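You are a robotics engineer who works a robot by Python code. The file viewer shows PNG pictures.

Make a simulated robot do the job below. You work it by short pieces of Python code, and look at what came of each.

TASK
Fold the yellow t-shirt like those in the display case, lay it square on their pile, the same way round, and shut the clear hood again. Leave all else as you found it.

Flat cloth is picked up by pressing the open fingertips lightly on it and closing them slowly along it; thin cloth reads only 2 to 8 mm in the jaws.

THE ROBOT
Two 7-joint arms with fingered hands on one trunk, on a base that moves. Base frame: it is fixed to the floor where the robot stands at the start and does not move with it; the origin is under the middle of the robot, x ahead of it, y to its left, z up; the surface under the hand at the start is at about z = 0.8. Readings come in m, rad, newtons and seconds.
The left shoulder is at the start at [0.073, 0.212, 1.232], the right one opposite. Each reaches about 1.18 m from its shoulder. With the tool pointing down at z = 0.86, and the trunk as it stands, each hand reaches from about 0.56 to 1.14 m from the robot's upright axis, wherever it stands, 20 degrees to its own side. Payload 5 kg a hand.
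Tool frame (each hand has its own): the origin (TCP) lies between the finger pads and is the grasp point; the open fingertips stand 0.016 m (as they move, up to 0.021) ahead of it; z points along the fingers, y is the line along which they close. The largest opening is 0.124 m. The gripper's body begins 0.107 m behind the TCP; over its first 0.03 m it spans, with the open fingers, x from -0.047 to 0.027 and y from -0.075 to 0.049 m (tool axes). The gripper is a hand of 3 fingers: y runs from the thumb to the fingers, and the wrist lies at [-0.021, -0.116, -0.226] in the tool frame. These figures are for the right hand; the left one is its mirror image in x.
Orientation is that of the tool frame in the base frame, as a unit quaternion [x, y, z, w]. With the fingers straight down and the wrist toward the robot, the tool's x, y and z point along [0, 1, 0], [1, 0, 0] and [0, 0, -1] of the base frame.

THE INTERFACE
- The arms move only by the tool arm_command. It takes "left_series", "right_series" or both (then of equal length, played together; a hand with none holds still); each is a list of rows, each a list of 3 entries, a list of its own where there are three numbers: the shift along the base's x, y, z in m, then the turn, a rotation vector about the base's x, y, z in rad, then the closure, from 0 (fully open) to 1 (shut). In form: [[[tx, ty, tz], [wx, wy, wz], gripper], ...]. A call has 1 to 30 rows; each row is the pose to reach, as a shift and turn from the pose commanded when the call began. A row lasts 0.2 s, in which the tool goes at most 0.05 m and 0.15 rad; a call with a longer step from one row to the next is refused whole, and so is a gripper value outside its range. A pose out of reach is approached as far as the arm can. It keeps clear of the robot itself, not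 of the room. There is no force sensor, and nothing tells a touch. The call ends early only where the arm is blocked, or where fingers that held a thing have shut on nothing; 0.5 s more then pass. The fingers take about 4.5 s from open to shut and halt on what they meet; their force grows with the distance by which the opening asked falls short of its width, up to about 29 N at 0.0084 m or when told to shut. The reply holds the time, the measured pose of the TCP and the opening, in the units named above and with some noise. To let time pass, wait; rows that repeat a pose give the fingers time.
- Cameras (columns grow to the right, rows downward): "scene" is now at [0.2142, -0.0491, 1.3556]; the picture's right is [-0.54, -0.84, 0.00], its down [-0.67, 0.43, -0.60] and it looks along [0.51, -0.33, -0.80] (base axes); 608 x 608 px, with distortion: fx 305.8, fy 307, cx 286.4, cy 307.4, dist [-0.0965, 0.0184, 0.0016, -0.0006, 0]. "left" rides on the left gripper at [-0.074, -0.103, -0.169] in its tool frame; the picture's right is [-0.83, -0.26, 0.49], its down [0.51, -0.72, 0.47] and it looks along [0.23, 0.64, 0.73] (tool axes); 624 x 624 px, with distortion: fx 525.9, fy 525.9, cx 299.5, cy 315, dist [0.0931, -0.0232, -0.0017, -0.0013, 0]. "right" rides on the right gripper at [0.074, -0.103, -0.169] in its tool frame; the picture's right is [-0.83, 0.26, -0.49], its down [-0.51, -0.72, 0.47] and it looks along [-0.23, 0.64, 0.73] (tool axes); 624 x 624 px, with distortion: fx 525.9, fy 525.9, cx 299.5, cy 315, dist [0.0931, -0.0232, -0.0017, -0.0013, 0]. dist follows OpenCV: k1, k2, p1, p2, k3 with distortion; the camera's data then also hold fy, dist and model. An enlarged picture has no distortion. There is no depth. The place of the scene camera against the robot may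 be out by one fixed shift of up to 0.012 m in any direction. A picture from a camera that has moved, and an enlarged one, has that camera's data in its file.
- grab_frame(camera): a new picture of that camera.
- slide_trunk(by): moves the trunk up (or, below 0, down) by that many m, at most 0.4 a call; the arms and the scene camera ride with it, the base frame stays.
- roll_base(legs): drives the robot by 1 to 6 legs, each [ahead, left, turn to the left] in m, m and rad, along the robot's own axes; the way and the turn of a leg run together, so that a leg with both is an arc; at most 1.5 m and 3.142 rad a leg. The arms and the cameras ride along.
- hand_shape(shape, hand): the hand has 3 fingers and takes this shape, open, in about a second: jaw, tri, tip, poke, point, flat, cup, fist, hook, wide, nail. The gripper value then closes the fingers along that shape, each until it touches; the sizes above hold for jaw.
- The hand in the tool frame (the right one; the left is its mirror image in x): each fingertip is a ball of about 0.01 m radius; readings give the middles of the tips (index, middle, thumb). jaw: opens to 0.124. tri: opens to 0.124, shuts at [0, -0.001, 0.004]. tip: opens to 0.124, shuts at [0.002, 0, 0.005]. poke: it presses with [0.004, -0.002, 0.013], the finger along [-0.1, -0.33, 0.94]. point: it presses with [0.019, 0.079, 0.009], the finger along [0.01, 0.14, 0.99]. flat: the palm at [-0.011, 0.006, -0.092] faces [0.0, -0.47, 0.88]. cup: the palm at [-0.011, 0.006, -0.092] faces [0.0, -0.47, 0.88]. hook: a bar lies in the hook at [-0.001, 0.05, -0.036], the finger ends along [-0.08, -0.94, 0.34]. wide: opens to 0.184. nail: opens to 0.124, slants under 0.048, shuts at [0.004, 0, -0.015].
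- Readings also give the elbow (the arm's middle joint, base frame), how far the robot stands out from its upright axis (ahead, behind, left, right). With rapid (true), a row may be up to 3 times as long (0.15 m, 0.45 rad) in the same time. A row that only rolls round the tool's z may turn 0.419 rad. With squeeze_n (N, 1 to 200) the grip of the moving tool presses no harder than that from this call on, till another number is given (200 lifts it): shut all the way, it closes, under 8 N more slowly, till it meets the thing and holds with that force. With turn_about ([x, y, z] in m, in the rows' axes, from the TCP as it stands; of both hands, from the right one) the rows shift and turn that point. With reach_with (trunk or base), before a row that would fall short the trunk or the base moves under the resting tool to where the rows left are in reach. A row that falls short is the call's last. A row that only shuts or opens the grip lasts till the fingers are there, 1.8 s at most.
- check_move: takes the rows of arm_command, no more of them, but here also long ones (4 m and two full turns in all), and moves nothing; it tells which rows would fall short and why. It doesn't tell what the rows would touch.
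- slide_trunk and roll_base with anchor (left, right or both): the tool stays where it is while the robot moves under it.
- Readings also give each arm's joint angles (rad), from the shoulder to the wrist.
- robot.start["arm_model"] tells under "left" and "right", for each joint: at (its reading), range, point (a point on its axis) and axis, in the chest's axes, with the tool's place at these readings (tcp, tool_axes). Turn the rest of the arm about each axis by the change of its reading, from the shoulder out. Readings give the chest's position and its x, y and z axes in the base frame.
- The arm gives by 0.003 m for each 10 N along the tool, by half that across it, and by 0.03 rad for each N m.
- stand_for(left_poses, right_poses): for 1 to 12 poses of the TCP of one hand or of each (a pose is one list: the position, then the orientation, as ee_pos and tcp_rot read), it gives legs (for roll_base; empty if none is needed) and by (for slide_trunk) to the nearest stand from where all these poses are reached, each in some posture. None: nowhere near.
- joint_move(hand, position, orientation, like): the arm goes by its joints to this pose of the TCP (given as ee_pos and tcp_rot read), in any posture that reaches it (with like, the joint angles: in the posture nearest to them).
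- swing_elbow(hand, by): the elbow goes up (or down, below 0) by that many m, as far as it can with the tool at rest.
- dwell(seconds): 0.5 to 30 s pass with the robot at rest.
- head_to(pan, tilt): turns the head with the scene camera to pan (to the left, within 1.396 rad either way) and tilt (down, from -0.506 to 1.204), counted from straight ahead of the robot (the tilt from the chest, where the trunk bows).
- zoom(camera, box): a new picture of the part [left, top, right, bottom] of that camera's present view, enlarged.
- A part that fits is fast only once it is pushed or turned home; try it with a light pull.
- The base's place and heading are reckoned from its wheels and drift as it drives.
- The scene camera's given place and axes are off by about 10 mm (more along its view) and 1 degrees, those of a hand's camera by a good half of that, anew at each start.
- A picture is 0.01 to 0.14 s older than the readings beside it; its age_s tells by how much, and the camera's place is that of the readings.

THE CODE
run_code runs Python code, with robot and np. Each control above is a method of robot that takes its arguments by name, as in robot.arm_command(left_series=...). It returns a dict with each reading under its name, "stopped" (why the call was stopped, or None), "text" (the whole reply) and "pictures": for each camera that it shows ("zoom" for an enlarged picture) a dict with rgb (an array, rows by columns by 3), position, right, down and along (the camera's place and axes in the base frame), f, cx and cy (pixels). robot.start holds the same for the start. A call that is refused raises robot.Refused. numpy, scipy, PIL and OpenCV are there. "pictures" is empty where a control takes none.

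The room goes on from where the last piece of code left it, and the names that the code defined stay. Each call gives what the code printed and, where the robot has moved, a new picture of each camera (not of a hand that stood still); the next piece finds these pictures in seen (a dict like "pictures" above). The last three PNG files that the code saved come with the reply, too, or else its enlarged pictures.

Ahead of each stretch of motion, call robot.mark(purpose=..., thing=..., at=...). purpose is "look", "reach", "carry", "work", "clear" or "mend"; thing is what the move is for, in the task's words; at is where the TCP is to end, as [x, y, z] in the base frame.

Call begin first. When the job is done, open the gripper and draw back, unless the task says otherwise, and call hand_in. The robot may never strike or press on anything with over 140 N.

Request:
begin()

```text
The code runs in /workdir/runs/start0.
time: 0.0
left_ee_pos: [0.6391, -0.0672, 0.9391]
left_tcp_rot: [0.709, 0.705, -0.001, 0.002]
left_gripper_width: 0.1237
left_shape: jaw
left_fingertips: [[-0.0087, 0.0714, 0.004], [0.0161, 0.0714, 0.0053], [-0.0001, -0.0725, 0.002]]
left_joint angles: [1.735, 0.461, -1.395, 2.098, 0.682, -1.71, 1.484]
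left_elbow: [0.4971, 0.3931, 1.099]
right_ee_pos: [0.4939, -0.4824, 0.935]
right_tcp_rot: [0.708, 0.706, -0.002, -0.004]
right_gripper_width: 0.1237
right_shape: jaw
right_fingertips: [[0.009, 0.0707, 0.0039], [-0.0164, 0.0715, 0.0053], [0.0008, -0.0719, 0.0017]]
right_joint angles: [0.552, 2.129, -0.656, 2.332, 0.712, -0.37, 1.344]
right_elbow: [0.0861, -0.6291, 1.469]
trunk travel left (down, up): [-0.427, 0.137]
robot x, y, heading: [-0.001, 0.0044, -0.002]
stands out: [0.74, 0.26, 0.47, 0.72]
chest position: [0.0556, 0.0001, 1.2417]
chest axes: [[0.8852, 0.0, -0.4653], [-0.0001, 1.0, 0.0], [0.4653, 0.0, 0.8852]]
head pan, tilt: [-0.574, 0.923]
at 0 s; pictures: scene, right, left
```

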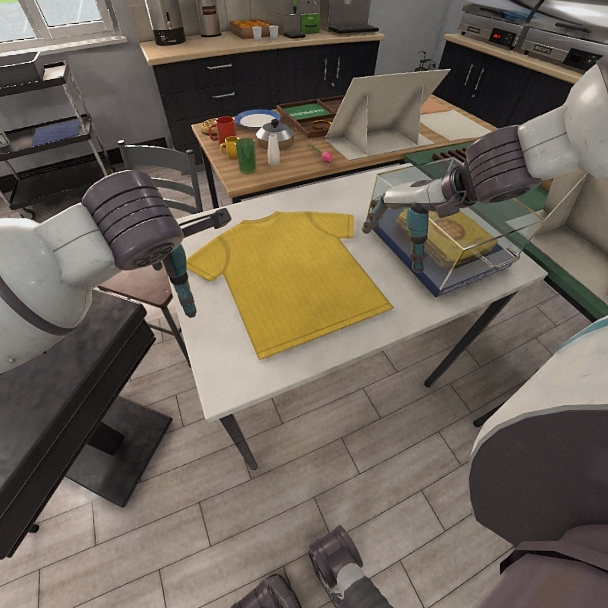

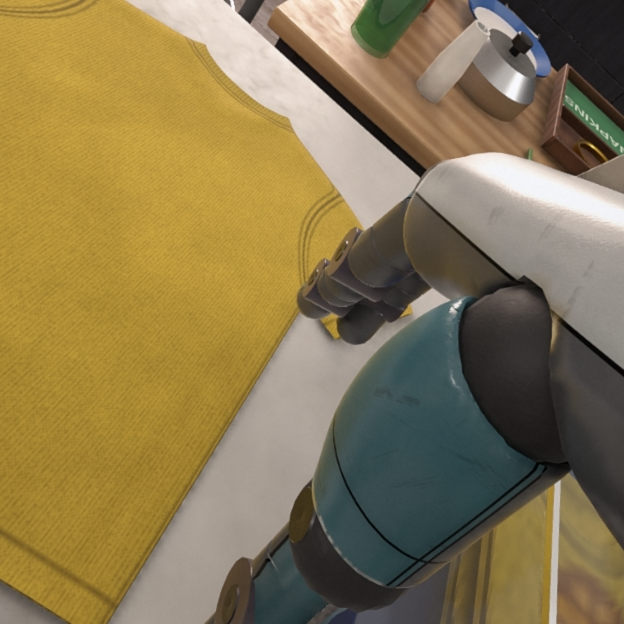

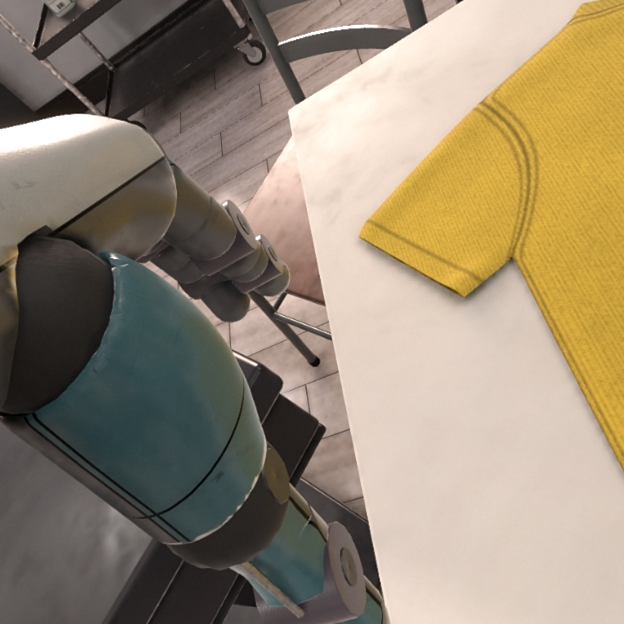

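```python
import numpy as np, cv2
from PIL import Image
print(robot.start.keys())
for k,v in robot.start['pictures'].items():
    print(k,{a:(b if a!='rgb' else b.shape) for a,b in v.items()})
print(robot.start['arm_model'])
z=robot.zoom(camera='scene',box=[350,140,560,350])
print(z['text'])
print({a:(b if a!='rgb' else b.shape) for a,b in z['pictures']['zoom'].items()})
z2=robot.zoom(camera='scene',box=[160,150,420,410])
```

```text
dict_keys(['stopped', 'text', 'time', 'left_ee_pos', 'left_tcp_rot', 'left_gripper_width', 'left_shape', 'left_fingertips', 'left_joint angles', 'left_elbow', 'right_ee_pos', 'right_tcp_rot', 'right_gripper_width', 'right_shape', 'right_fingertips', 'right_joint angles', 'right_elbow', 'trunk travel left (down, up)', 'robot x, y, heading', 'stands out', 'chest position', 'chest axes', 'head pan, tilt', 'pictures', 'arm_model'])
scene {'position': array([ 0.2142, -0.0491,  1.3556]), 'right': array([-0.5424, -0.8401,  0.    ]), 'down': array([-0.6701,  0.4326, -0.6032]), 'along': array([ 0.5067, -0.3272, -0.7976]), 'f': 305.8, 'cx': 286.4, 'cy': 307.4, 'fy': 307.0, 'dist': array([-0.0965,  0.0184,  0.0016, -0.0006,  0.    ]), 'model': 'radial', 'age_s': 0.037, 'rgb': (608, 608, 3)}
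right {'position': array([ 0.3929, -0.4093,  1.1054]), 'right': array([ 0.2638, -0.8321,  0.4879]), 'down': array([-0.7262, -0.5042, -0.4673]), 'along': array([ 0.6348, -0.2311, -0.7373]), 'f': 525.9, 'cx': 299.5, 'cy': 315.0, 'fy': 525.9, 'dist': array([ 0.0931, -0.0232, -0.0017, -0.0013,  0.    ]), 'model': 'radial', 'age_s': 0.044, 'rgb': (624, 624, 3)}
left {'position': array([ 0.5354, -0.1396,  1.1088]), 'right': array([-0.2642, -0.8304, -0.4906]), 'down': array([-0.7185,  0.5087, -0.4741]), 'along': array([ 0.6433,  0.2273, -0.731 ]), 'f': 525.9, 'cx': 299.5, 'cy': 315.0, 'fy': 525.9, 'dist': array([ 0.0931, -0.0232, -0.0017, -0.0013,  0.    ]), 'model': 'radial', 'age_s': 0.02, 'rgb': (624, 624, 3)}
{'left': {'at': [1.73556, 0.46059, -1.39399, 2.09719, 0.68312, -1.7113, 1.48318], 'range': [[-1.15192, 2.96706], [-0.40143, 2.56563], [-2.56563, 2.56563], [0.03491, 2.51327], [-2.86234, 2.86234], [-2.00713, 2.00713], [-3.00197, 3.00197]], 'point': [[0.02, 0.1279, 0.0], [0.02, 0.2117, 0.0], [0.1468, 0.2755, 0.0211], [0.4572, 0.3927, 0.0791], [0.4784, 0.2513, 0.1076], [0.4496, -0.0447, 0.1491], [0.4994, -0.0451, 0.1257]], 'axis': [[0.0, -1.0, 0.0], [-0.1639, 0.0, 0.9865], [-0.8837, -0.4444, -0.1469], [0.2385, -0.1576, -0.9583], [0.0957, 0.9858, -0.1383], [-0.4249, -0.0852, -0.9012], [-0.9047, 0.0056, 0.426]], 'slides': [False, False, False, False, False, False, False], 'tcp': [0.6571, -0.0674, 0.0036], 'tool_axes': [[0.006, 1.0, -0.0003], [0.8847, -0.0052, 0.4661], [0.4661, -0.0031, -0.8847]]}, 'right': {'at': [0.551, 2.1293, -0.65677, 2.33263, 0.71262, -0.36931, 1.34321], 'range': [[-1.15192, 2.96706], [-0.40143, 2.56563], [-2.56563, 2.56563], [0.03491, 2.51327], [-2.86234, 2.86234], [-2.00713, 2.00713], [-3.00197, 3.00197]], 'point': [[0.02, -0.128, 0.0], [0.02, -0.2117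, 0.0], [-0.0198, -0.3335, 0.0648], [-0.0788, -0.6291, 0.215], [0.0612, -0.6095, 0.1793], [0.3243, -0.504, 0.08], [0.3738, -0.504, 0.0561]], 'axis': [[0.0, -1.0, 0.0], [-0.852, 0.0, -0.5236], [-0.2774, -0.8481, 0.4514], [0.1685, 0.4196, 0.8919], [0.8759, 0.3512, -0.3308], [0.4231, -0.2297, 0.8765], [0.9006, -0.0001, -0.4347]], 'slides': [False, False, False, False, False, False, False], 'tcp': [0.5305, -0.4825, -0.0674], 'tool_axes': [[0.0019, 1.0, 0.0038], [0.8892, -0.0034, 0.4576], [0.4576, 0.0025, -0.8892]]}}
2.53 times; it has an f, cx and cy of its own
{'position': array([ 0.2142, -0.0491,  1.3556]), 'right': array([-0.5424, -0.8401,  0.    ]), 'down': array([-0.6701,  0.4326, -0.6032]), 'along': array([ 0.5067, -0.3272, -0.7976]), 'f': 773.1, 'cx': -161.7, 'cy': 481.7, 'age_s': 0.037, 'rgb': (608, 608, 3)}
at 0 s; pictures: 002_zoom.png, 003_zoom.png
```

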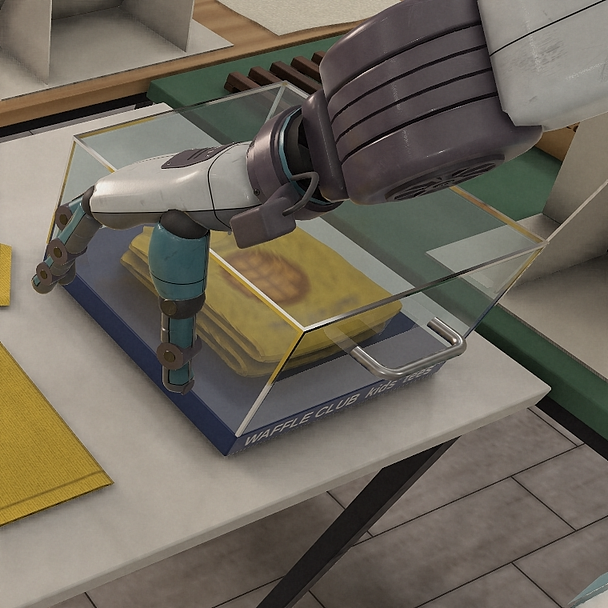

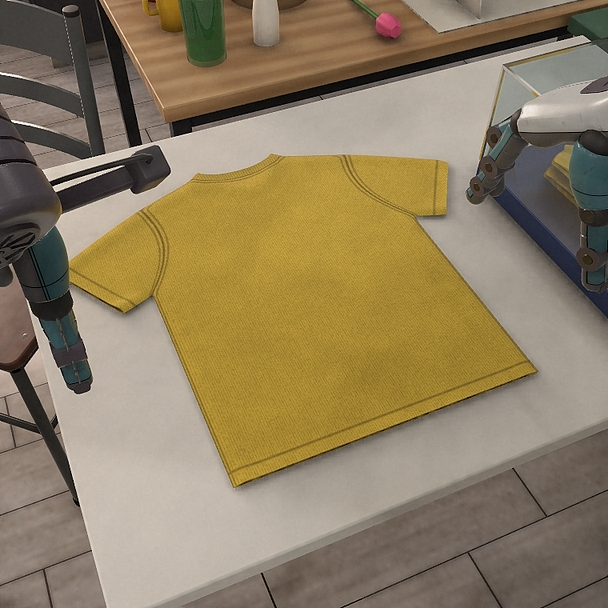

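```python
from scipy.spatial.transform import Rotation as R
def K_of(p):
    return np.array([[p['f'],0,p['cx']],[0,p.get('fy',p['f']),p['cy']],[0,0,1.]])
def Rc(p): return np.array([p['right'],p['down'],p['along']])
def ray(p,uv):
    d=np.array(p.get('dist',np.zeros(5)),float)
    n=cv2.undistortPointsIter(np.array([[uv]],float),K_of(p),d,None,None,(cv2.TERM_CRITERIA_COUNT|cv2.TERM_CRITERIA_EPS,100,1e-10))[0,0]
    v=Rc(p).T@np.array([n[0],n[1],1.]); return v/np.linalg.norm(v)
def onz(p,uv,z):
    v=ray(p,uv); o=np.array(p['position']); return o+v*(z-o[2])/v[2]
def proj(p,X):
    X=np.atleast_2d(np.array(X,float)); c=(X-np.array(p['position']))@Rc(p).T
    d=np.array(p.get('dist',np.zeros(5)),float)
    uv,_=cv2.projectPoints(c,np.zeros(3),np.zeros(3),K_of(p),d); return uv[:,0]
def tri(obs):
    A=np.zeros((3,3));b=np.zeros(3)
    for p,uv in obs:
        v=ray(p,uv);M=np.eye(3)-np.outer(v,v);A+=M;b+=M@np.array(p['position'])
    X=np.linalg.solve(A,b)
    return X,[float(np.linalg.norm(np.cross(ray(p,uv),X-np.array(p['position'])))) for p,uv in obs]
def ortho(p,z,xr,yr,res=0.001,name=None,grid=0.05):
    xs=np.arange(xr[1],xr[0],-res); ys=np.arange(yr[1],yr[0],-res)
    Y,X=np.meshgrid(ys,xs); P=np.stack([X.ravel(),Y.ravel(),np.full(X.size,z)],1)
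    c=(P-np.array(p['position']))@Rc(p).T
    uv=proj(p,P); bad=(c[:,2]<0.01)|(np.hypot(c[:,0],c[:,1])/np.maximum(c[:,2],1e-6)>1.7); uv[bad]=-10
    uv=uv.reshape(X.shape+(2,)).astype(np.float32)
    im=cv2.remap(np.ascontiguousarray(p['rgb']),uv[...,0],uv[...,1],cv2.INTER_CUBIC)
    if grid:
        ov=im.copy()
        for x in np.arange(np.ceil(xr[0]/grid)*grid,xr[1],grid):
            r=int(round((xr[1]-x)/res)); cv2.line(ov,(0,r),(im.shape[1],r),(0,255,255),1)
        for y in np.arange(np.ceil(yr[0]/grid)*grid,yr[1],grid):
            r=int(round((yr[1]-y)/res)); cv2.line(ov,(r,0),(r,im.shape[0]),(0,255,255),1)
        im=cv2.addWeighted(im,0.75,ov,0.25,0)
        for x in np.arange(np.ceil(xr[0]/grid)*grid,xr[1],grid):
            r=int(round((xr[1]-x)/res)); cv2.putText(im,'%.2f'%x,(2,r-2),0,0.4,(255,0,0),1)
        for y in np.arange(np.ceil(yr[0]/grid)*grid,yr[1],grid):
            r=int(round((yr[1]-y)/res)); cv2.putText(im,'%.2f'%y,(r+2,12),0,0.4,(255,0,0),1)
    if name: Image.fromarray(im).save(name)
    return im
np.set_printoptions(precision=4,suppress=True)
S0=robot.start['pictures']; zs=z2['pictures']['zoom']; zc=z['pictures']['zoom']
# shirt landmarks
print('L cuff low',tri([(zs,(125,312)),(S0['left'],(465,296))]))
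print('L armpit',tri([(zs,(153,295)),(S0['left'],(513,259))]))
print('L shoulder',tri([(zs,(141,210)),(S0['left'],(487,99))]))
print('collar L',tri([(zs,(197,173)),(S0['left'],(583,3)),(S0['right'],(206,45))]))
print('collar R',tri([(zs,(272,153)),(S0['right'],(290,119))]))
print('table corner',tri([(S0['left'],(289,110)),(S0['scene'],(170,219))]))
print('hem R',tri([(zs,(538,371)),(S0['right'],(103,630))]))
ortho(S0['scene'],0.8,(0.3,1.05),(-0.95,0.1),0.001,'o.png')
a=robot.zoom(camera='scene',box=[400,190,510,300]); Image.fromarray(a['pictures']['zoom']['rgb']).save('a.png'); za=a['pictures']['zoom']
```

```text
L cuff low (array([ 0.7457, -0.1622,  0.7926]), [0.005339102975266592, 0.005339102975266584])
L armpit (array([ 0.7656, -0.2038,  0.7763]), [0.004606642893578055, 0.004606642893578057])
L shoulder (array([ 1.5739, -0.4659,  0.2242]), [0.0036425175802746734, 0.0036425175802745745])
collar L (array([ 0.8813, -0.3296,  0.8205]), [0.004056868888184317, 0.013626976017744175, 0.014651328817794565])
collar R (array([ 0.853 , -0.4274,  0.8208]), [0.00863974111511343, 0.00863974111511313])
table corner (array([ 0.7842, -0.1278,  0.9666]), [0.0028189233371251356, 0.0028189233371251317])
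hem R (array([ 0.4208, -0.4614,  0.8297]), [0.0001183633668068245, 0.00011836336680687713])
at 0 s; pictures: o.png, a.png
```

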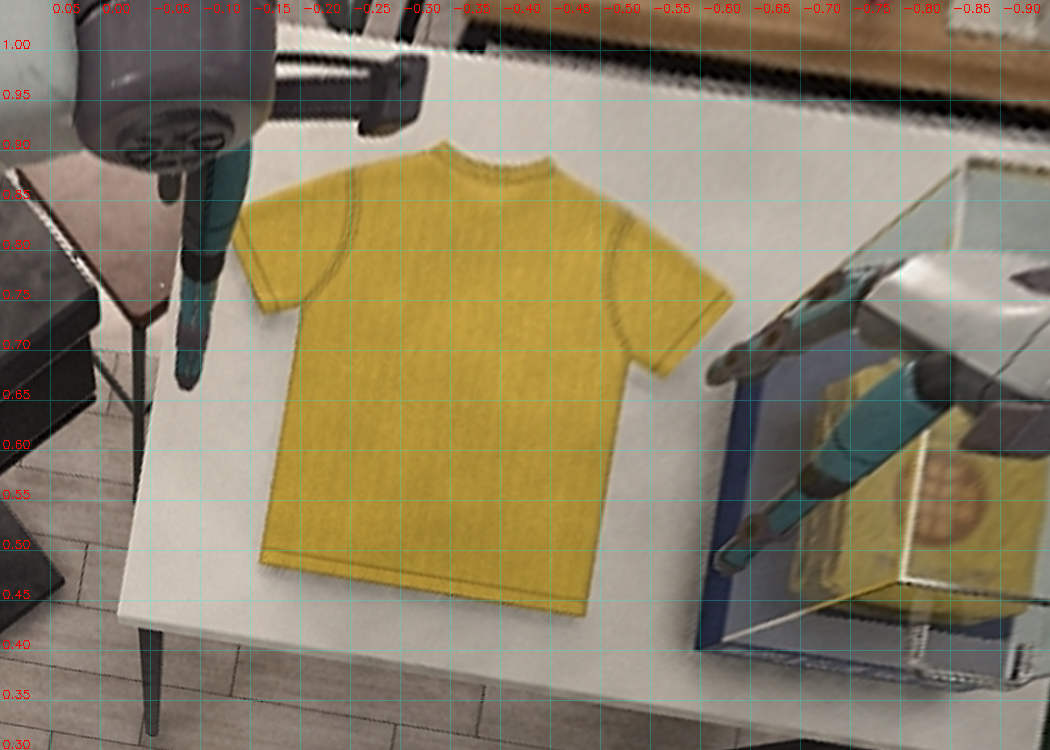

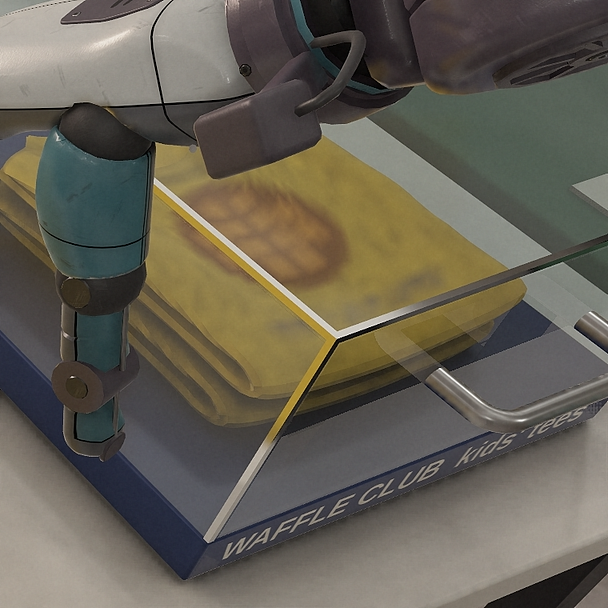

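```python
for zz in (0.79,0.80,0.81):
    print(zz)
    print(' cuff', onz(zs,(125,312),zz), onz(S0['left'],(465,296),zz))
    print(' armpit', onz(zs,(153,295),zz), onz(S0['left'],(513,259),zz))
    print(' shoulder', onz(zs,(141,210),zz), onz(S0['left'],(487,99),zz))
    print(' collarL', onz(zs,(197,173),zz), onz(S0['left'],(583,3),zz),onz(S0['right'],(206,45),zz))
    print(' collarR', onz(zs,(272,153),zz), onz(S0['right'],(290,119),zz))
    print(' cuffR', onz(zs,(447,161),zz), onz(S0['right'],(412,312),zz))
    print(' cuffR', onz(zs,(446,214),zz), onz(S0['right'],(335,339),zz))
a=ortho(S0['left'],0.8,(0.3,1.05),(-0.95,0.1),0.001,'ol.png')
b=ortho(S0['right'],0.8,(0.3,1.05),(-0.95,0.1),0.001,'or.png')
a=robot.zoom(camera='scene',box=[440,140,608,308]); Image.fromarray(a['pictures']['zoom']['rgb']).save('a.png'); zb=a['pictures']['zoom']
```

```text
0.79
 cuff [ 0.7441 -0.1669  0.79  ] [ 0.751 -0.158  0.79 ]
 armpit [ 0.7507 -0.2043  0.79  ] [ 0.7579 -0.1971  0.79  ]
 shoulder [ 0.8921 -0.2557  0.79  ] [ 0.911  -0.2585  0.79  ]
 collarL [ 0.9203 -0.3503  0.79  ] [ 0.9423 -0.3572  0.79  ] [ 0.9035 -0.321   0.79  ]
 collarR [ 0.9036 -0.457   0.79  ] [ 0.8856 -0.4264  0.79  ]
 cuffR [ 0.7602 -0.6462  0.79  ] [ 0.7405 -0.6122  0.79  ]
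 cuffR [ 0.6775 -0.574   0.79  ] [ 0.6621 -0.5441  0.79  ]
0.8
 cuff [ 0.7348 -0.1648  0.8   ] [ 0.7442 -0.1574  0.8   ]
 armpit [ 0.7412 -0.2015  0.8   ] [ 0.751  -0.1953  0.8   ]
 shoulder [ 0.8802 -0.2521  0.8   ] [ 0.8992 -0.2547  0.8   ]
 collarL [ 0.9078 -0.3449  0.8   ] [ 0.9295 -0.3504  0.8   ] [ 0.8873 -0.3238  0.8   ]
 collarR [ 0.8914 -0.4498  0.8   ] [ 0.87   -0.4258  0.8   ]
 cuffR [ 0.7505 -0.6356  0.8   ] [ 0.7295 -0.6058  0.8   ]
 cuffR [ 0.6693 -0.5647  0.8   ] [ 0.6536 -0.5399  0.8   ]
0.81
 cuff [ 0.7254 -0.1627  0.81  ] [ 0.7374 -0.1569  0.81  ]
 armpit [ 0.7317 -0.1988  0.81  ] [ 0.744  -0.1935  0.81  ]
 shoulder [ 0.8682 -0.2484  0.81  ] [ 0.8874 -0.251   0.81  ]
 collarL [ 0.8953 -0.3396  0.81  ] [ 0.9167 -0.3435  0.81  ] [ 0.8711 -0.3266  0.81  ]
 collarR [ 0.8792 -0.4425  0.81  ] [ 0.8544 -0.4253  0.81  ]
 cuffR [ 0.7408 -0.6251  0.81  ] [ 0.7185 -0.5993  0.81  ]
 cuffR [ 0.6612 -0.5554  0.81  ] [ 0.6451 -0.5356  0.81  ]
at 0 s; pictures: ol.png, or.png, a.png
```

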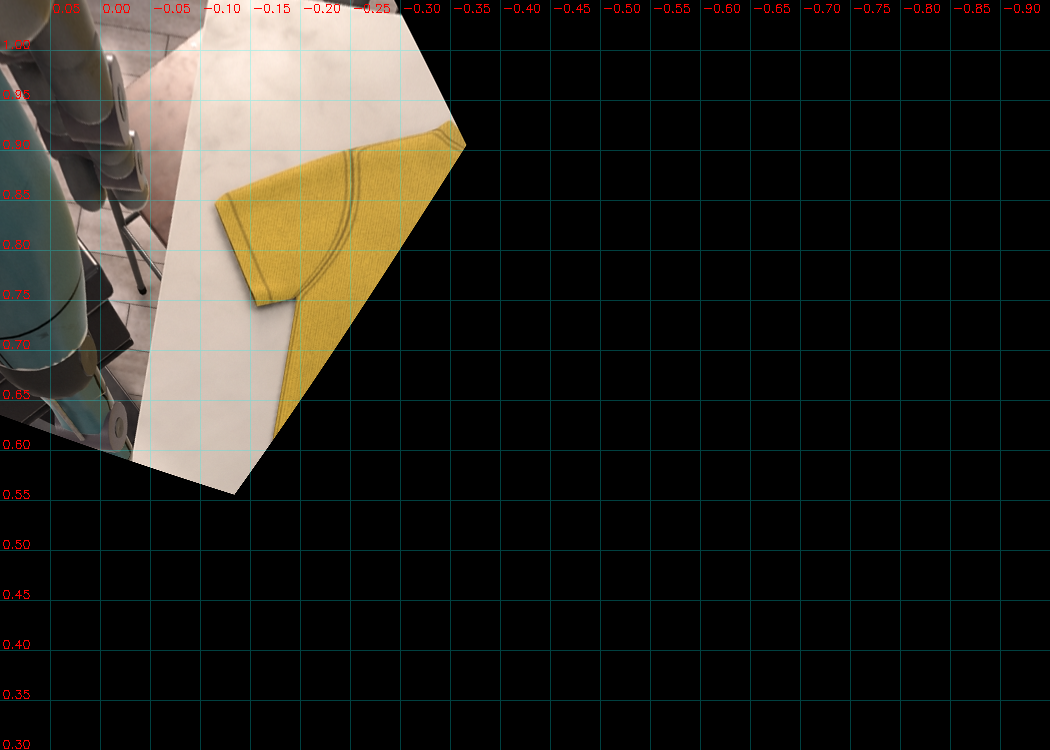

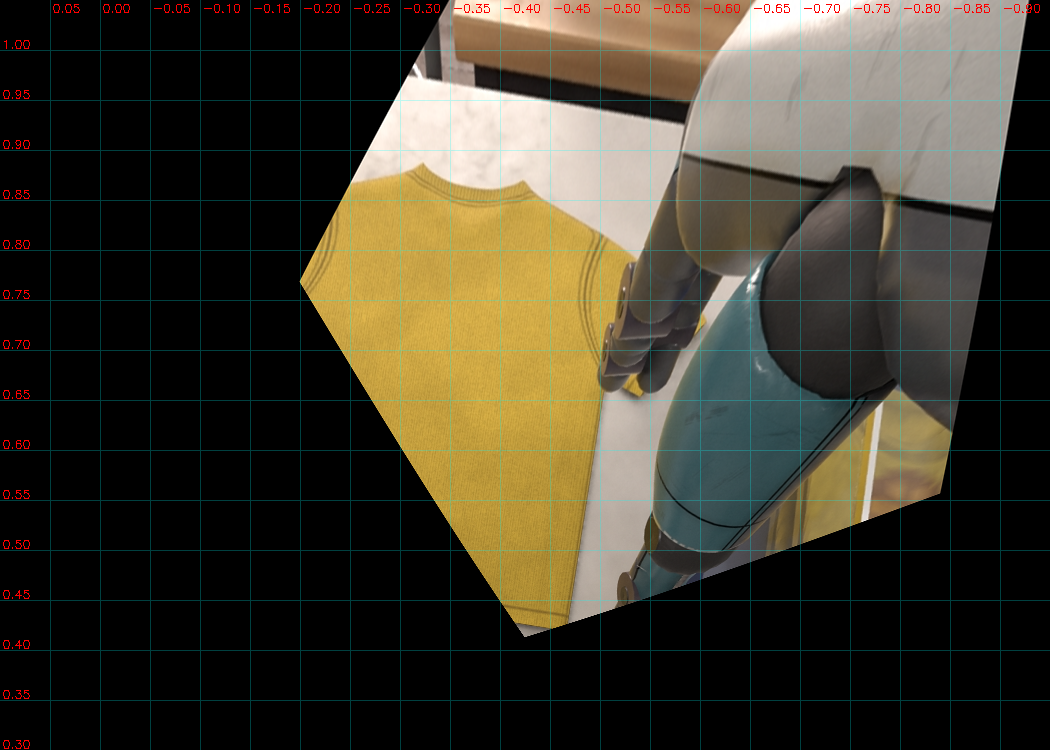

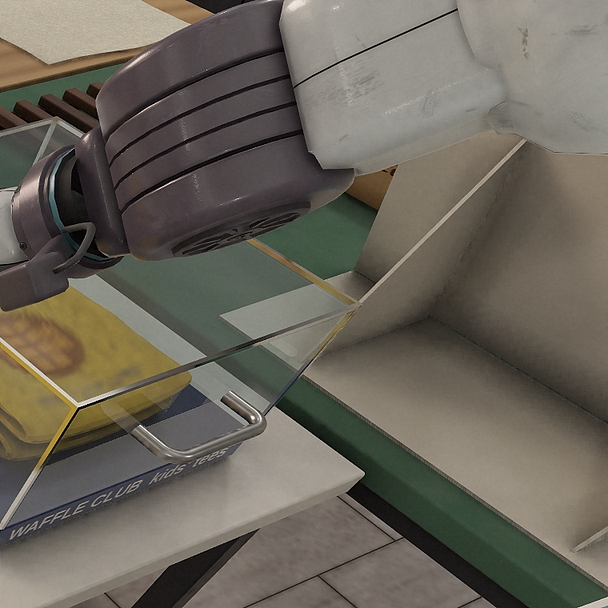

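```python
def tips(r,h):
    Rm=R.from_quat(r[h+'_tcp_rot']).as_matrix()
    return np.array(r[h+'_ee_pos'])+np.array(r[h+'_fingertips'])@Rm.T
def overlay(p,pts,rad=0.01,scale=1,crop=None,col=(255,0,0)):
    im=cv2.resize(np.ascontiguousarray(p['rgb']),None,fx=scale,fy=scale,interpolation=cv2.INTER_CUBIC)
    for X in pts:
        uv=proj(p,X)[0]; d=np.linalg.norm(np.array(X)-p['position'])
        dd=(np.array(X)-p['position'])@np.array(p['along'])
        if dd<=0 or abs(uv).max()>5000: continue
        c=tuple(int(round(q)) for q in (uv+0.5)*scale-0.5)
        cv2.circle(im,c,max(1,int(rad*p['f']/dd*scale)),col,1); cv2.circle(im,c,1,col,-1)
    if crop: im=im[crop[1]*scale:crop[3]*scale,crop[0]*scale:crop[2]*scale]
    return im
r0=robot.start
T=np.vstack([tips(r0,'left'),tips(r0,'right')])
Image.fromarray(np.hstack([overlay(zs,T),overlay(zc,T)])).save('a.png')
Image.fromarray(np.hstack([overlay(S0['left'],T,scale=3,crop=[150,170,350,370]),overlay(S0['right'],T,scale=3,crop=[260,190,460,390])])).save('b.png')
# case
A=onz(zc,(226,456),0.8); print('base FL',A)
def above(p,uv,XY):
    v=ray(p,uv);o=np.array(p['position']); t=((np.array(XY[:2])-o[:2])@v[:2])/(v[:2]@v[:2]); return o+t*v
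print(above(zc,(237,435),A),above(zc,(304,331),A))
H=above(zc,(304,331),A)[2]
for n,uv in dict(FL=(304,331),FR=(547,242),BL=(77,137),BR=(285,83)).items(): print(n,onz(zc,uv,H))
print('table FL',onz(S0['scene'],(206,419),0.8),'FR',onz(zc,(551,390),0.8),'BR',onz(zc,(165,103),0.8))
```

```text
base FL [ 0.3978 -0.5942  0.8   ]
[ 0.3994 -0.5937  0.8286] [ 0.3986 -0.5939  0.9518]
FL [ 0.3986 -0.5939  0.9518]
FR [ 0.3579 -0.8635  0.9518]
BL [ 0.7015 -0.6445  0.9518]
BR [ 0.6614 -0.9087  0.9518]
table FL [ 0.4341 -0.0178  0.8   ] FR [ 0.2801 -0.9314  0.8   ] BR [ 0.8844 -1.0384  0.8   ]
at 0 s; pictures: a.png, b.png
```

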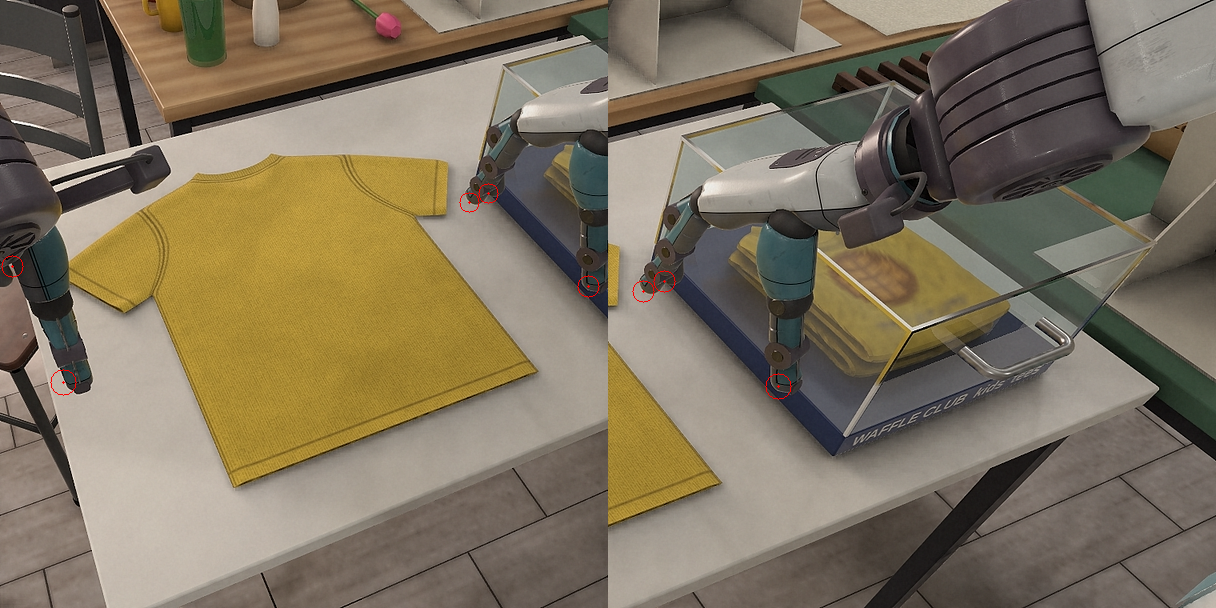

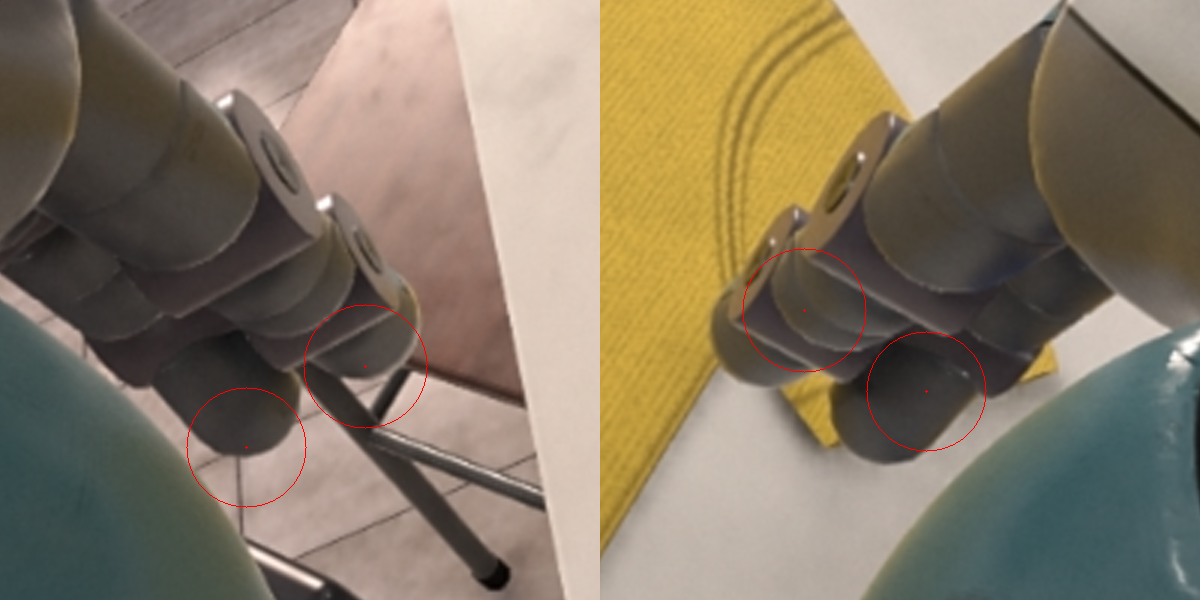

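```python
LOG=[('start',r0,S0)]
robot.mark(purpose='look',thing='floor to the right of the robot',at=list(r0['right_ee_pos']))
r=robot.head_to(pan=-1.3,tilt=0.6)
print(r['text'])
LOG.append(('headR',r,r['pictures']))
```

```text
time: 1.5
left_ee_pos: [0.639, -0.0673, 0.9391]
left_tcp_rot: [0.709, 0.705, -0.001, 0.002]
left_gripper_width: 0.1237
left_shape: jaw
left_fingertips: [[-0.0087, 0.0714, 0.004], [0.0161, 0.0714, 0.0053], [-0.0001, -0.0725, 0.002]]
left_joint angles: [1.735, 0.461, -1.395, 2.098, 0.682, -1.71, 1.484]
left_elbow: [0.4971, 0.3931, 1.099]
right_ee_pos: [0.4939, -0.4824, 0.935]
right_tcp_rot: [0.708, 0.706, -0.002, -0.004]
right_gripper_width: 0.1237
right_shape: jaw
right_fingertips: [[0.009, 0.0707, 0.0039], [-0.0164, 0.0715, 0.0053], [0.0008, -0.0719, 0.0017]]
right_joint angles: [0.552, 2.129, -0.656, 2.332, 0.712, -0.37, 1.344]
right_elbow: [0.0861, -0.6291, 1.469]
trunk travel left (down, up): [-0.427, 0.137]
robot x, y, heading: [-0.001, 0.0044, -0.002]
stands out: [0.74, 0.26, 0.47, 0.72]
chest position: [0.0556, 0.0001, 1.2417]
chest axes: [[0.8852, 0.0001, -0.4653], [-0.0001, 1.0, 0.0], [0.4653, 0.0, 0.8852]]
head pan, tilt: [-1.302, 0.599]
at 1 s; pictures: scene
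```

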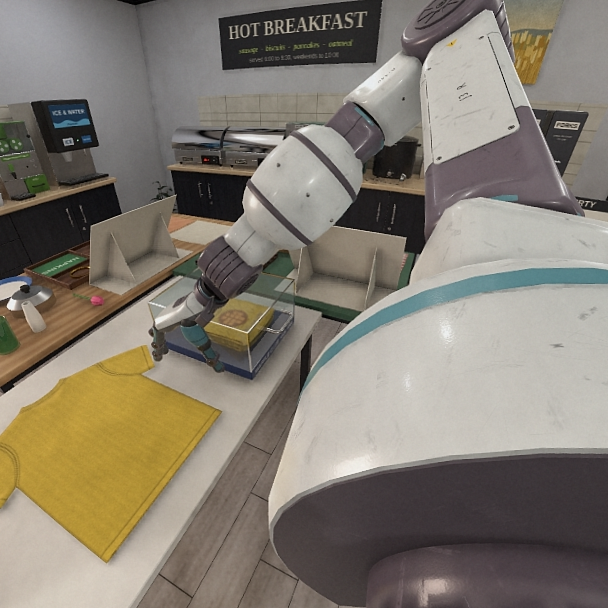

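```python
print(onz(S0['scene'],(476,424),0.0),onz(S0['scene'],(428,385),0.0),onz(S0['scene'],(253,467),0.0))
a=robot.zoom(camera='scene',box=[140,250,310,420]); z1=a['pictures']['zoom']
a=robot.zoom(camera='scene',box=[190,280,295,385]); z1b=a['pictures']['zoom']
print(z1['position'])
```

```text
[ 0.0647 -0.9673  0.    ] [ 0.3207 -0.9228  0.    ] [ 0.469  -0.0524  0.    ]
[ 0.1675 -0.1068  1.3886]
at 1 s; pictures: 008_zoom.png, 009_zoom.png
```

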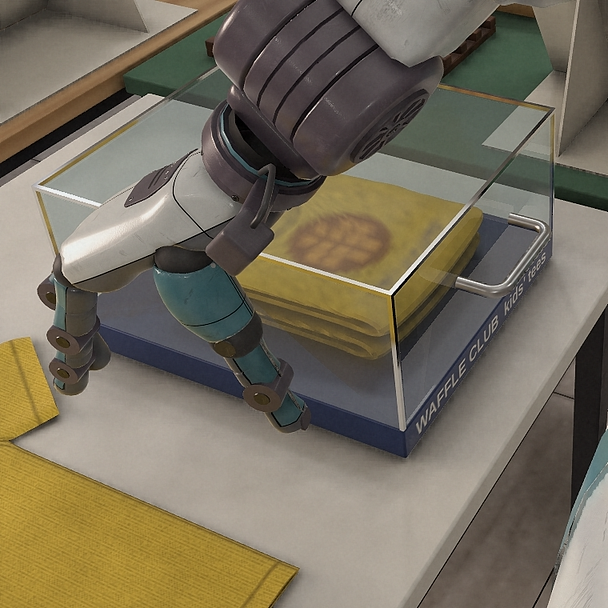

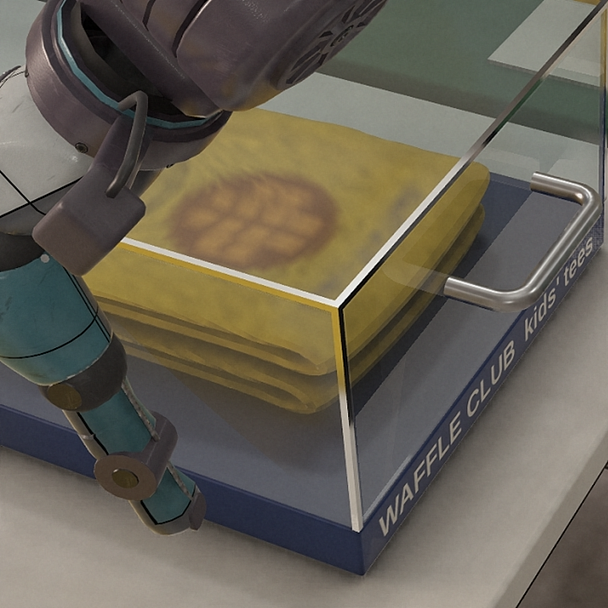

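```python
from scipy.optimize import least_squares
TA=np.radians(-9.5); TO=np.array([0.434,-0.018,0.])
def Rz(a): return R.from_rotvec([0,0,a]).as_matrix()
def W(u,v,z): return TO+Rz(TA)@np.array([u,v,z])
def UV(X): return (np.array(X)-TO)@Rz(TA)
R0=np.array([[0,1,0],[1,0,0],[0,0,-1.]]).T
def ori(yaw=0,pitch=0,roll=0):
    # yaw (deg) about vertical from table u; pitch>0: fingers swing forward (toward tool y); roll about tool y
    return Rz(TA+np.radians(yaw))@R0@R.from_rotvec([-np.radians(pitch),0,0]).as_matrix()@R.from_rotvec([0,np.radians(roll),0]).as_matrix()
print(ori(0,60))
AM=robot.start['arm_model']
def fk(h,q):
    m=AM[h]; Rm=np.eye(3); t=np.zeros(3); pts=[]
    for i in range(7):
        p=np.array(m['point'][i]); a=np.array(m['axis'][i]); a=a/np.linalg.norm(a)
        pts.append(Rm@p+t)
        Ri=R.from_rotvec(a*(q[i]-m['at'][i])).as_matrix()
        t=Rm@(p-Ri@p)+t; Rm=Rm@Ri
    return Rm@np.array(m['tcp'])+t, Rm@np.array(m['tool_axes']).T, np.array(pts)
def chest_for(u,v,hd=0,dz=0):
    Rb=Rz(TA+np.radians(hd)); return W(u,v,0)+Rb@np.array([0.0566,-0.004,1.2417+dz]), Rb@np.array(r0['chest axes']).T
def ik(h,P,Rt,chest,q0=None):
    c,Cr=chest; m=AM[h]; lo,hi=np.array(m['range']).T; mid=(lo+hi)/2; half=(hi-lo)/2
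    Pc=Cr.T@(P-c); Rc_=Cr.T@Rt
    if q0 is None: q0=np.array([1.0,1.0,-1.0,1.8,0.7,-0.6,1.3])
    def f(q):
        p,Rm,_=fk(h,q)
        return np.r_[(p-Pc)*100,R.from_matrix(Rm@Rc_.T).as_rotvec()*30,0.5*((q-mid)/half)**3,0.05*(q-q0)]
    s=least_squares(f,np.clip(q0,lo+.01,hi-.01),bounds=(lo,hi))
    p,Rm,pts=fk(h,s.x)
    return s.x,np.linalg.norm(p-Pc),np.min(np.minimum(s.x-lo,hi-s.x)),UV(pts@Cr.T+c)
print(fk('right',r0['right_joint angles'])[0],AM['right']['tcp'])
poses=[('right','handle0',(0.02,-0.71,0.89),(0,60)),('right','handle0b',(0.02,-0.71,0.89),(0,50)),('right','handle45',(0.16,-0.71,1.11),(0,45)),('right','handle100',(0.48,-0.71,1.16),(0,20)),
('right','Lhem',(0.085,-0.13,0.815),(90,0)),('left','Lcuff',(0.42,-0.05,0.815),(-80,0)),('left','Rcuff',(0.41,-0.55,0.815),(-80,0)),('right','Rhem',(0.085,-0.46,0.815),(90,0)),
('left','hem',(0.075,-0.23,0.815),(-25,0)),('right','hem',(0.075,-0.37,0.815),(25,0)),('left','col',(0.51,-0.23,0.83),(-25,0)),('right','col',(0.51,-0.37,0.83),(25,0)),
('left','pile',(0.29,-0.8,0.9),(-80,0)),('right','pile',(0.13,-0.8,0.9),(90,0)),('left','pileL',(0.29,-0.62,0.9),(-80,0)),('left','pileHi',(0.29,-0.62,1.1),(-80,0)),('right','pileHi',(0.13,-0.62,1.1),(90,0))]
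for st in [(-0.431,-0.054,9.5),(-0.47,-0.42,0)]:
    print(st)
    for h,n,p,o in poses:
        q,e,mg,pts=ik(h,W(*p),ori(*o),chest_for(*st))
        print(' ',h,n,np.round(q,2),'err %.3f margin %.2f'%(e,mg),'elbow',np.round(pts[3],2))
```

```text
[[ 0.165   0.4931  0.8541]
 [ 0.9863 -0.0825 -0.1429]
 [ 0.      0.866  -0.5   ]]
[ 0.5309 -0.4828 -0.0664] [0.5305, -0.4825, -0.0674]
(-0.431, -0.054, 9.5)
  right handle0 [-0.36  0.34  0.99  1.92 -0.49  0.53  1.37] err 0.000 margin 0.59 elbow [-0.6  -0.49  0.92]
  right handle0b [-0.47  0.41  1.01  1.98 -0.74  0.42  1.68] err 0.000 margin 0.53 elbow [-0.62 -0.52  0.97]
  right handle45 [ 1.97  2.23 -1.64  2.06  0.67  0.01  0.88] err 0.000 margin 0.33 elbow [-0.52 -0.69  1.25]
  right handle100 [ 1.48  1.34 -0.58  1.26  1.33 -0.93 -0.02] err 0.000 margin 1.07 elbow [-0.12 -0.69  1.19]
  right Lhem [ 1.17  1.13 -1.04  2.23  1.41 -0.96 -0.49] err 0.000 margin 0.28 elbow [-0.09 -0.64  1.06]
  left Lcuff [ 1.63  0.17 -1.19  1.01  1.56 -1.16 -0.91] err 0.000 margin 0.57 elbow [0.03 0.28 1.05]
  left Rcuff [ 1.74 -0.4  -1.57  0.72  1.59 -0.66 -0.55] err 0.094 margin 0.00 elbow [0.04 0.01 1.1 ]
  right Rhem [ 0.42  1.8  -0.58  1.97 -0.72  0.75  1.46] err 0.000 margin 0.54 elbow [-0.21 -0.71  1.32]
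  left hem [ 1.61  0.17 -1.66  2.08  0.49 -1.47  1.32] err 0.000 margin 0.43 elbow [0.03 0.28 1.03]
  right hem [ 0.81  1.76 -1.01  2.4   0.47 -0.53  1.08] err 0.000 margin 0.11 elbow [-0.24 -0.72  1.3 ]
  left col [ 1.75 -0.2  -1.4   0.72  0.97 -0.89  0.39] err 0.000 margin 0.20 elbow [0.07 0.11 1.1 ]
  right col [ 1.41  0.94 -0.91  1.29  1.22 -0.93 -0.06] err 0.000 margin 1.08 elbow [-0.01 -0.58  1.07]
  left pile [ 1.74 -0.4  -1.57  1.08  1.21 -0.52  0.01] err 0.217 margin 0.00 elbow [0.04 0.01 1.1 ]
  right pile [ 1.37  1.63 -1.22  1.11  2.35 -1.57 -2.03] err 0.000 margin 0.44 elbow [-0.23 -0.73  1.24]
  left pileL [ 1.82 -0.4  -1.57  0.99  1.43 -0.71 -0.19] err 0.085 margin 0.00 elbow [0.05 0.01 1.13]
  left pileHi [ 2.18 -0.4  -1.57  1.01  1.77 -0.76 -0.16] err 0.082 margin 0.00 elbow [0.06 0.02 1.29]
  right pileHi [ 1.5   1.77 -0.94  1.64  2.33 -1.59 -1.47] err 0.000 margin 0.41 elbow [-0.29 -0.73  1.29]
(-0.47, -0.42, 0)
  right handle0 [-0.23  0.23  0.18  2.45 -0.64 -0.09  0.93] err 0.000 margin 0.06 elbow [-0.67 -0.75  0.86]
  right handle0b [-0.24  0.49  0.11  2.51 -0.56 -0.39  0.98] err 0.006 margin 0.00 elbow [-0.65 -0.86  0.89]
  right handle45 [ 0.7   1.2  -0.22  2.51  0.15 -1.06  1.14] err 0.020 margin 0.00 elbow [-0.32 -1.08  1.06]
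  right handle100 [ 1.85  0.82 -1.05  1.57  0.8  -1.14  0.7 ] err 0.000 margin 0.86 elbow [-0.05 -0.96  1.18]
  right Lhem [ 1.56  0.17 -1.42  1.69  1.16 -1.04 -0.13] err 0.000 margin 0.57 elbow [ 0.03 -0.68  1.01]
  left Lcuff [ 1.61  0.62 -0.96  0.74  1.72 -1.42 -1.45] err 0.000 margin 0.59 elbow [-0.02  0.04  1.08]
  left Rcuff [ 1.65  0.14 -1.17  0.91  1.5  -1.1  -0.82] err 0.000 margin 0.54 elbow [ 0.05 -0.18  1.06]
  right Rhem [ 1.39  0.82 -1.21  2.05  1.41 -1.06 -0.51] err 0.000 margin 0.47 elbow [-0.11 -0.96  1.03]
  left hem [ 1.14  1.17 -1.07  2.35  0.65 -1.05  0.79] err 0.000 margin 0.17 elbow [-0.25  0.22  1.07]
  right hem [ 1.51  0.61 -1.5   2.24  0.48 -1.4   1.19] err 0.000 margin 0.27 elbow [-0.04 -0.88  1.02]
  left col [ 1.59  0.51 -1.04  1.06  1.09 -0.96 -0.01] err 0.000 margin 0.91 elbow [-0.   -0.01  1.06]
  right col [ 1.69  0.19 -1.22  0.95  0.93 -0.95  0.31] err 0.000 margin 0.59 elbow [ 0.05 -0.69  1.07]
  left pile [ 1.79 -0.12 -1.37  1.02  1.44 -1.01 -0.35] err 0.000 margin 0.28 elbow [ 0.06 -0.3   1.12]
  right pile [ 1.28  1.27 -0.86  1.82  1.94 -1.3  -1.18] err 0.000 margin 0.70 elbow [-0.26 -1.08  1.13]
  left pileL [ 1.71  0.24 -1.28  1.39  1.41 -1.09 -0.36] err 0.000 margin 0.64 elbow [ 0.05 -0.13  1.08]
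  left pileHi [ 1.97  0.24 -1.24  1.4   1.6  -1.24 -0.27] err 0.000 margin 0.64 elbow [ 0.08 -0.13  1.2 ]
  right pileHi [ 1.81  1.07 -1.06  1.99  1.98 -1.37 -0.66] err 0.000 margin 0.53 elbow [-0.14 -1.04  1.19]
at 1 s; pictures: none, as the robot has not moved
```

```python
def onu(p,uv,u):
    v=ray(p,uv)@Rz(TA); o=UV(p['position']); return o+v*(u-o[0])/v[0]
def onv(p,uv,vv):
    v=ray(p,uv)@Rz(TA); o=UV(p['position']); return o+v*(vv-o[1])/v[1]
for nm,p,base,top,fr,bl,att,cor in [('zc',zc,(226,456),(304,331),(547,242),(77,137),[(352,350),(434,322)],[(384,378),(468,343)]),
   ('z1',z1,(407,457),(394,292),(556,109),(35,188),[(456,282),(509,217)],[(505,296),(551,226)])]:
    A=onz(p,base,0.8); H=above(p,top,A)[2]
    print(nm,'FL',UV(A),H,'FR',UV(onz(p,fr,H)),'BL',UV(onz(p,bl,H)))
    for a_,c_ in zip(att,cor):
        X=onu(p,a_,UV(A)[0]); print('  att',X,'corner',UV(onz(p,c_,X[2])))
```

```text
zc FL [ 0.0594 -0.5743  0.8   ] 0.9518167552913318 FR [ 0.0645 -0.8464  0.9518] BL [ 0.3672 -0.5737  0.9518]
  att [ 0.0594 -0.6565  0.9019] corner [ 0.024  -0.6553  0.9019]
  att [ 0.0594 -0.7532  0.8991] corner [ 0.0283 -0.7579  0.8991]
z1 FL [ 0.0558 -0.5814  0.8   ] 0.9543706461646182 FR [ 0.0565 -0.8489  0.9544] BL [ 0.3599 -0.5754  0.9544]
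  att [ 0.0558 -0.6655  0.9022] corner [ 0.0161 -0.6661  0.9022]
  att [ 0.0558 -0.7556  0.9034] corner [ 0.0204 -0.7584  0.9034]
at 1 s; pictures: none, as the robot has not moved
```

```python
from scipy.spatial.transform import Slerp
from scipy.interpolate import PchipInterpolator
CMD={}
def sync(r,hands=('left','right'),grip=True):
    for h in hands:
        g=CMD[h][2] if (h in CMD and not grip) else max(0,1-r[h+'_gripper_width']/0.1237)
        CMD[h]=[np.array(r[h+'_ee_pos'],float),R.from_quat(r[h+'_tcp_rot']).as_matrix(),g]
sync(r); CMD['left'][2]=0;CMD['right'][2]=0
def G(w): return float(np.clip(1-w/0.1237,0,1))
def dense(h,wps,N=400,smooth=True):
    P=np.array([CMD[h][0]]+[w[0] for w in wps]); Rs=R.from_matrix([CMD[h][1]]+[w[1] for w in wps]); g=np.array([CMD[h][2]]+[w[2] for w in wps])
    k=np.arange(len(P)); t=np.linspace(0,len(P)-1,N)
    PP=PchipInterpolator(k,P)(t) if (smooth and len(P)>2) else np.stack([np.interp(t,k,P[:,i]) for i in range(3)],1)
    return PP,Slerp(k,Rs)(t),np.interp(t,k,g)
def plan(step=0.04,rot=0.12,smooth=True,nmin=1,ease=True,**hw):
    D={h:dense(h,w,smooth=smooth) for h,w in hw.items()}
    c=0
    for h,(P,Rs,g) in D.items():
        c=np.maximum(c,np.maximum(np.maximum(np.linalg.norm(np.diff(P,axis=0),axis=1)/step,(Rs[1:]*Rs[:-1].inv()).magnitude()/rot),np.abs(np.diff(g))/0.08))
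    s=np.r_[0,np.cumsum(c+1e-9)]
    n=max(nmin,int(np.ceil(s[-1])))
    if ease and n>=3:
        w=np.r_[0.5,np.ones(n-1),0.5]; f=np.cumsum(w)/w.sum()
    else: f=np.arange(1,n+1)/n
    idx=np.interp(f*s[-1],s,np.arange(len(s)))
    out={}
    for h,(P,Rs,g) in D.items():
        k=np.arange(len(P)); sl=Slerp(k,Rs)
        out[h]=[(np.array([np.interp(i,k,P[:,j]) for j in range(3)]),sl(min(i,k[-1])).as_matrix(),float(np.interp(i,k,g))) for i in idx]
    return out
def torows(h,ps):
    return [[[float(x) for x in p-CMD[h][0]],[float(x) for x in R.from_matrix(Rm@CMD[h][1].T).as_rotvec()],float(np.clip(g,0,1))] for p,Rm,g in ps]
def check(pl):
    n=len(next(iter(pl.values()))); ii=np.unique(np.round(np.linspace(0,n-1,min(n,30))).astype(int))
    r=robot.check_move(**{h+'_series':torows(h,[ps[i] for i in ii]) for h,ps in pl.items()}); print(n,'rows;',r['text']); return r
def status(r):
    for h in ('left','right'):
        e=np.array(r[h+'_ee_pos'])-CMD[h][0]; a=R.from_matrix(R.from_quat(r[h+'_tcp_rot']).as_matrix()@CMD[h][1].T).magnitude()
        print(h,'uvz',UV(r[h+'_ee_pos']),'err',e@Rz(TA),'ang %.3f'%a,'w',r[h+'_gripper_width'],'q',r[h+'_joint angles'],'elb',np.round(UV(r[h+'_elbow']),2))
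    print('t',r['time'],'stopped',r['stopped'],'base',r['robot x, y, heading'],'chest',r['chest position'])
def run(pl,name=None,quiet=False,**kw):
    global last
    n=len(next(iter(pl.values())))
    for i in range(0,n,30):
        r=robot.arm_command(**{h+'_series':torows(h,ps[i:i+30]) for h,ps in pl.items()},**kw); last=r
        if r['stopped']:
            print('STOPPED',r['text']); sync(r,list(pl),grip=False); break
        for h,ps in pl.items():
            p=ps[i:i+30][-1]; CMD[h]=[p[0].copy(),p[1].copy(),p[2]]
    if not quiet: status(r)
    if name: LOG.append((name,r,r['pictures']))
    return r
pl=plan(right=[(W(0.0,-0.50,0.97),ori(0,30),G(0.09)),(W(-0.06,-0.62,0.95),ori(0,58),G(0.06)),(W(-0.055,-0.708,0.925),ori(0,68),G(0.045)),(W(0.022,-0.708,0.90),ori(0,68),G(0.045))])
c=check(pl); print(c.keys())
```

```text
15 rows; right hand would fall short: row 3, 4, 5, 6, 7, 8, 12, 13, 14, 15 (row 3: joint 4 at its end (1 is at the shoulder); short by 0.017 m and 0.052 rad; another posture of the arm reaches the last pose; with reach_with the robot looks for a place from which the rows are in reach)
right fingertips at the last pose, as now bent (base frame): [[0.37, -0.716, 0.965], [0.367, -0.741, 0.965], [0.314, -0.716, 0.833]]
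dict_keys(['stopped', 'text', 'right hand would fall short', 'right fingertips at the last pose, as now bent (base frame)', 'pictures'])
at 1 s; pictures: scene
```

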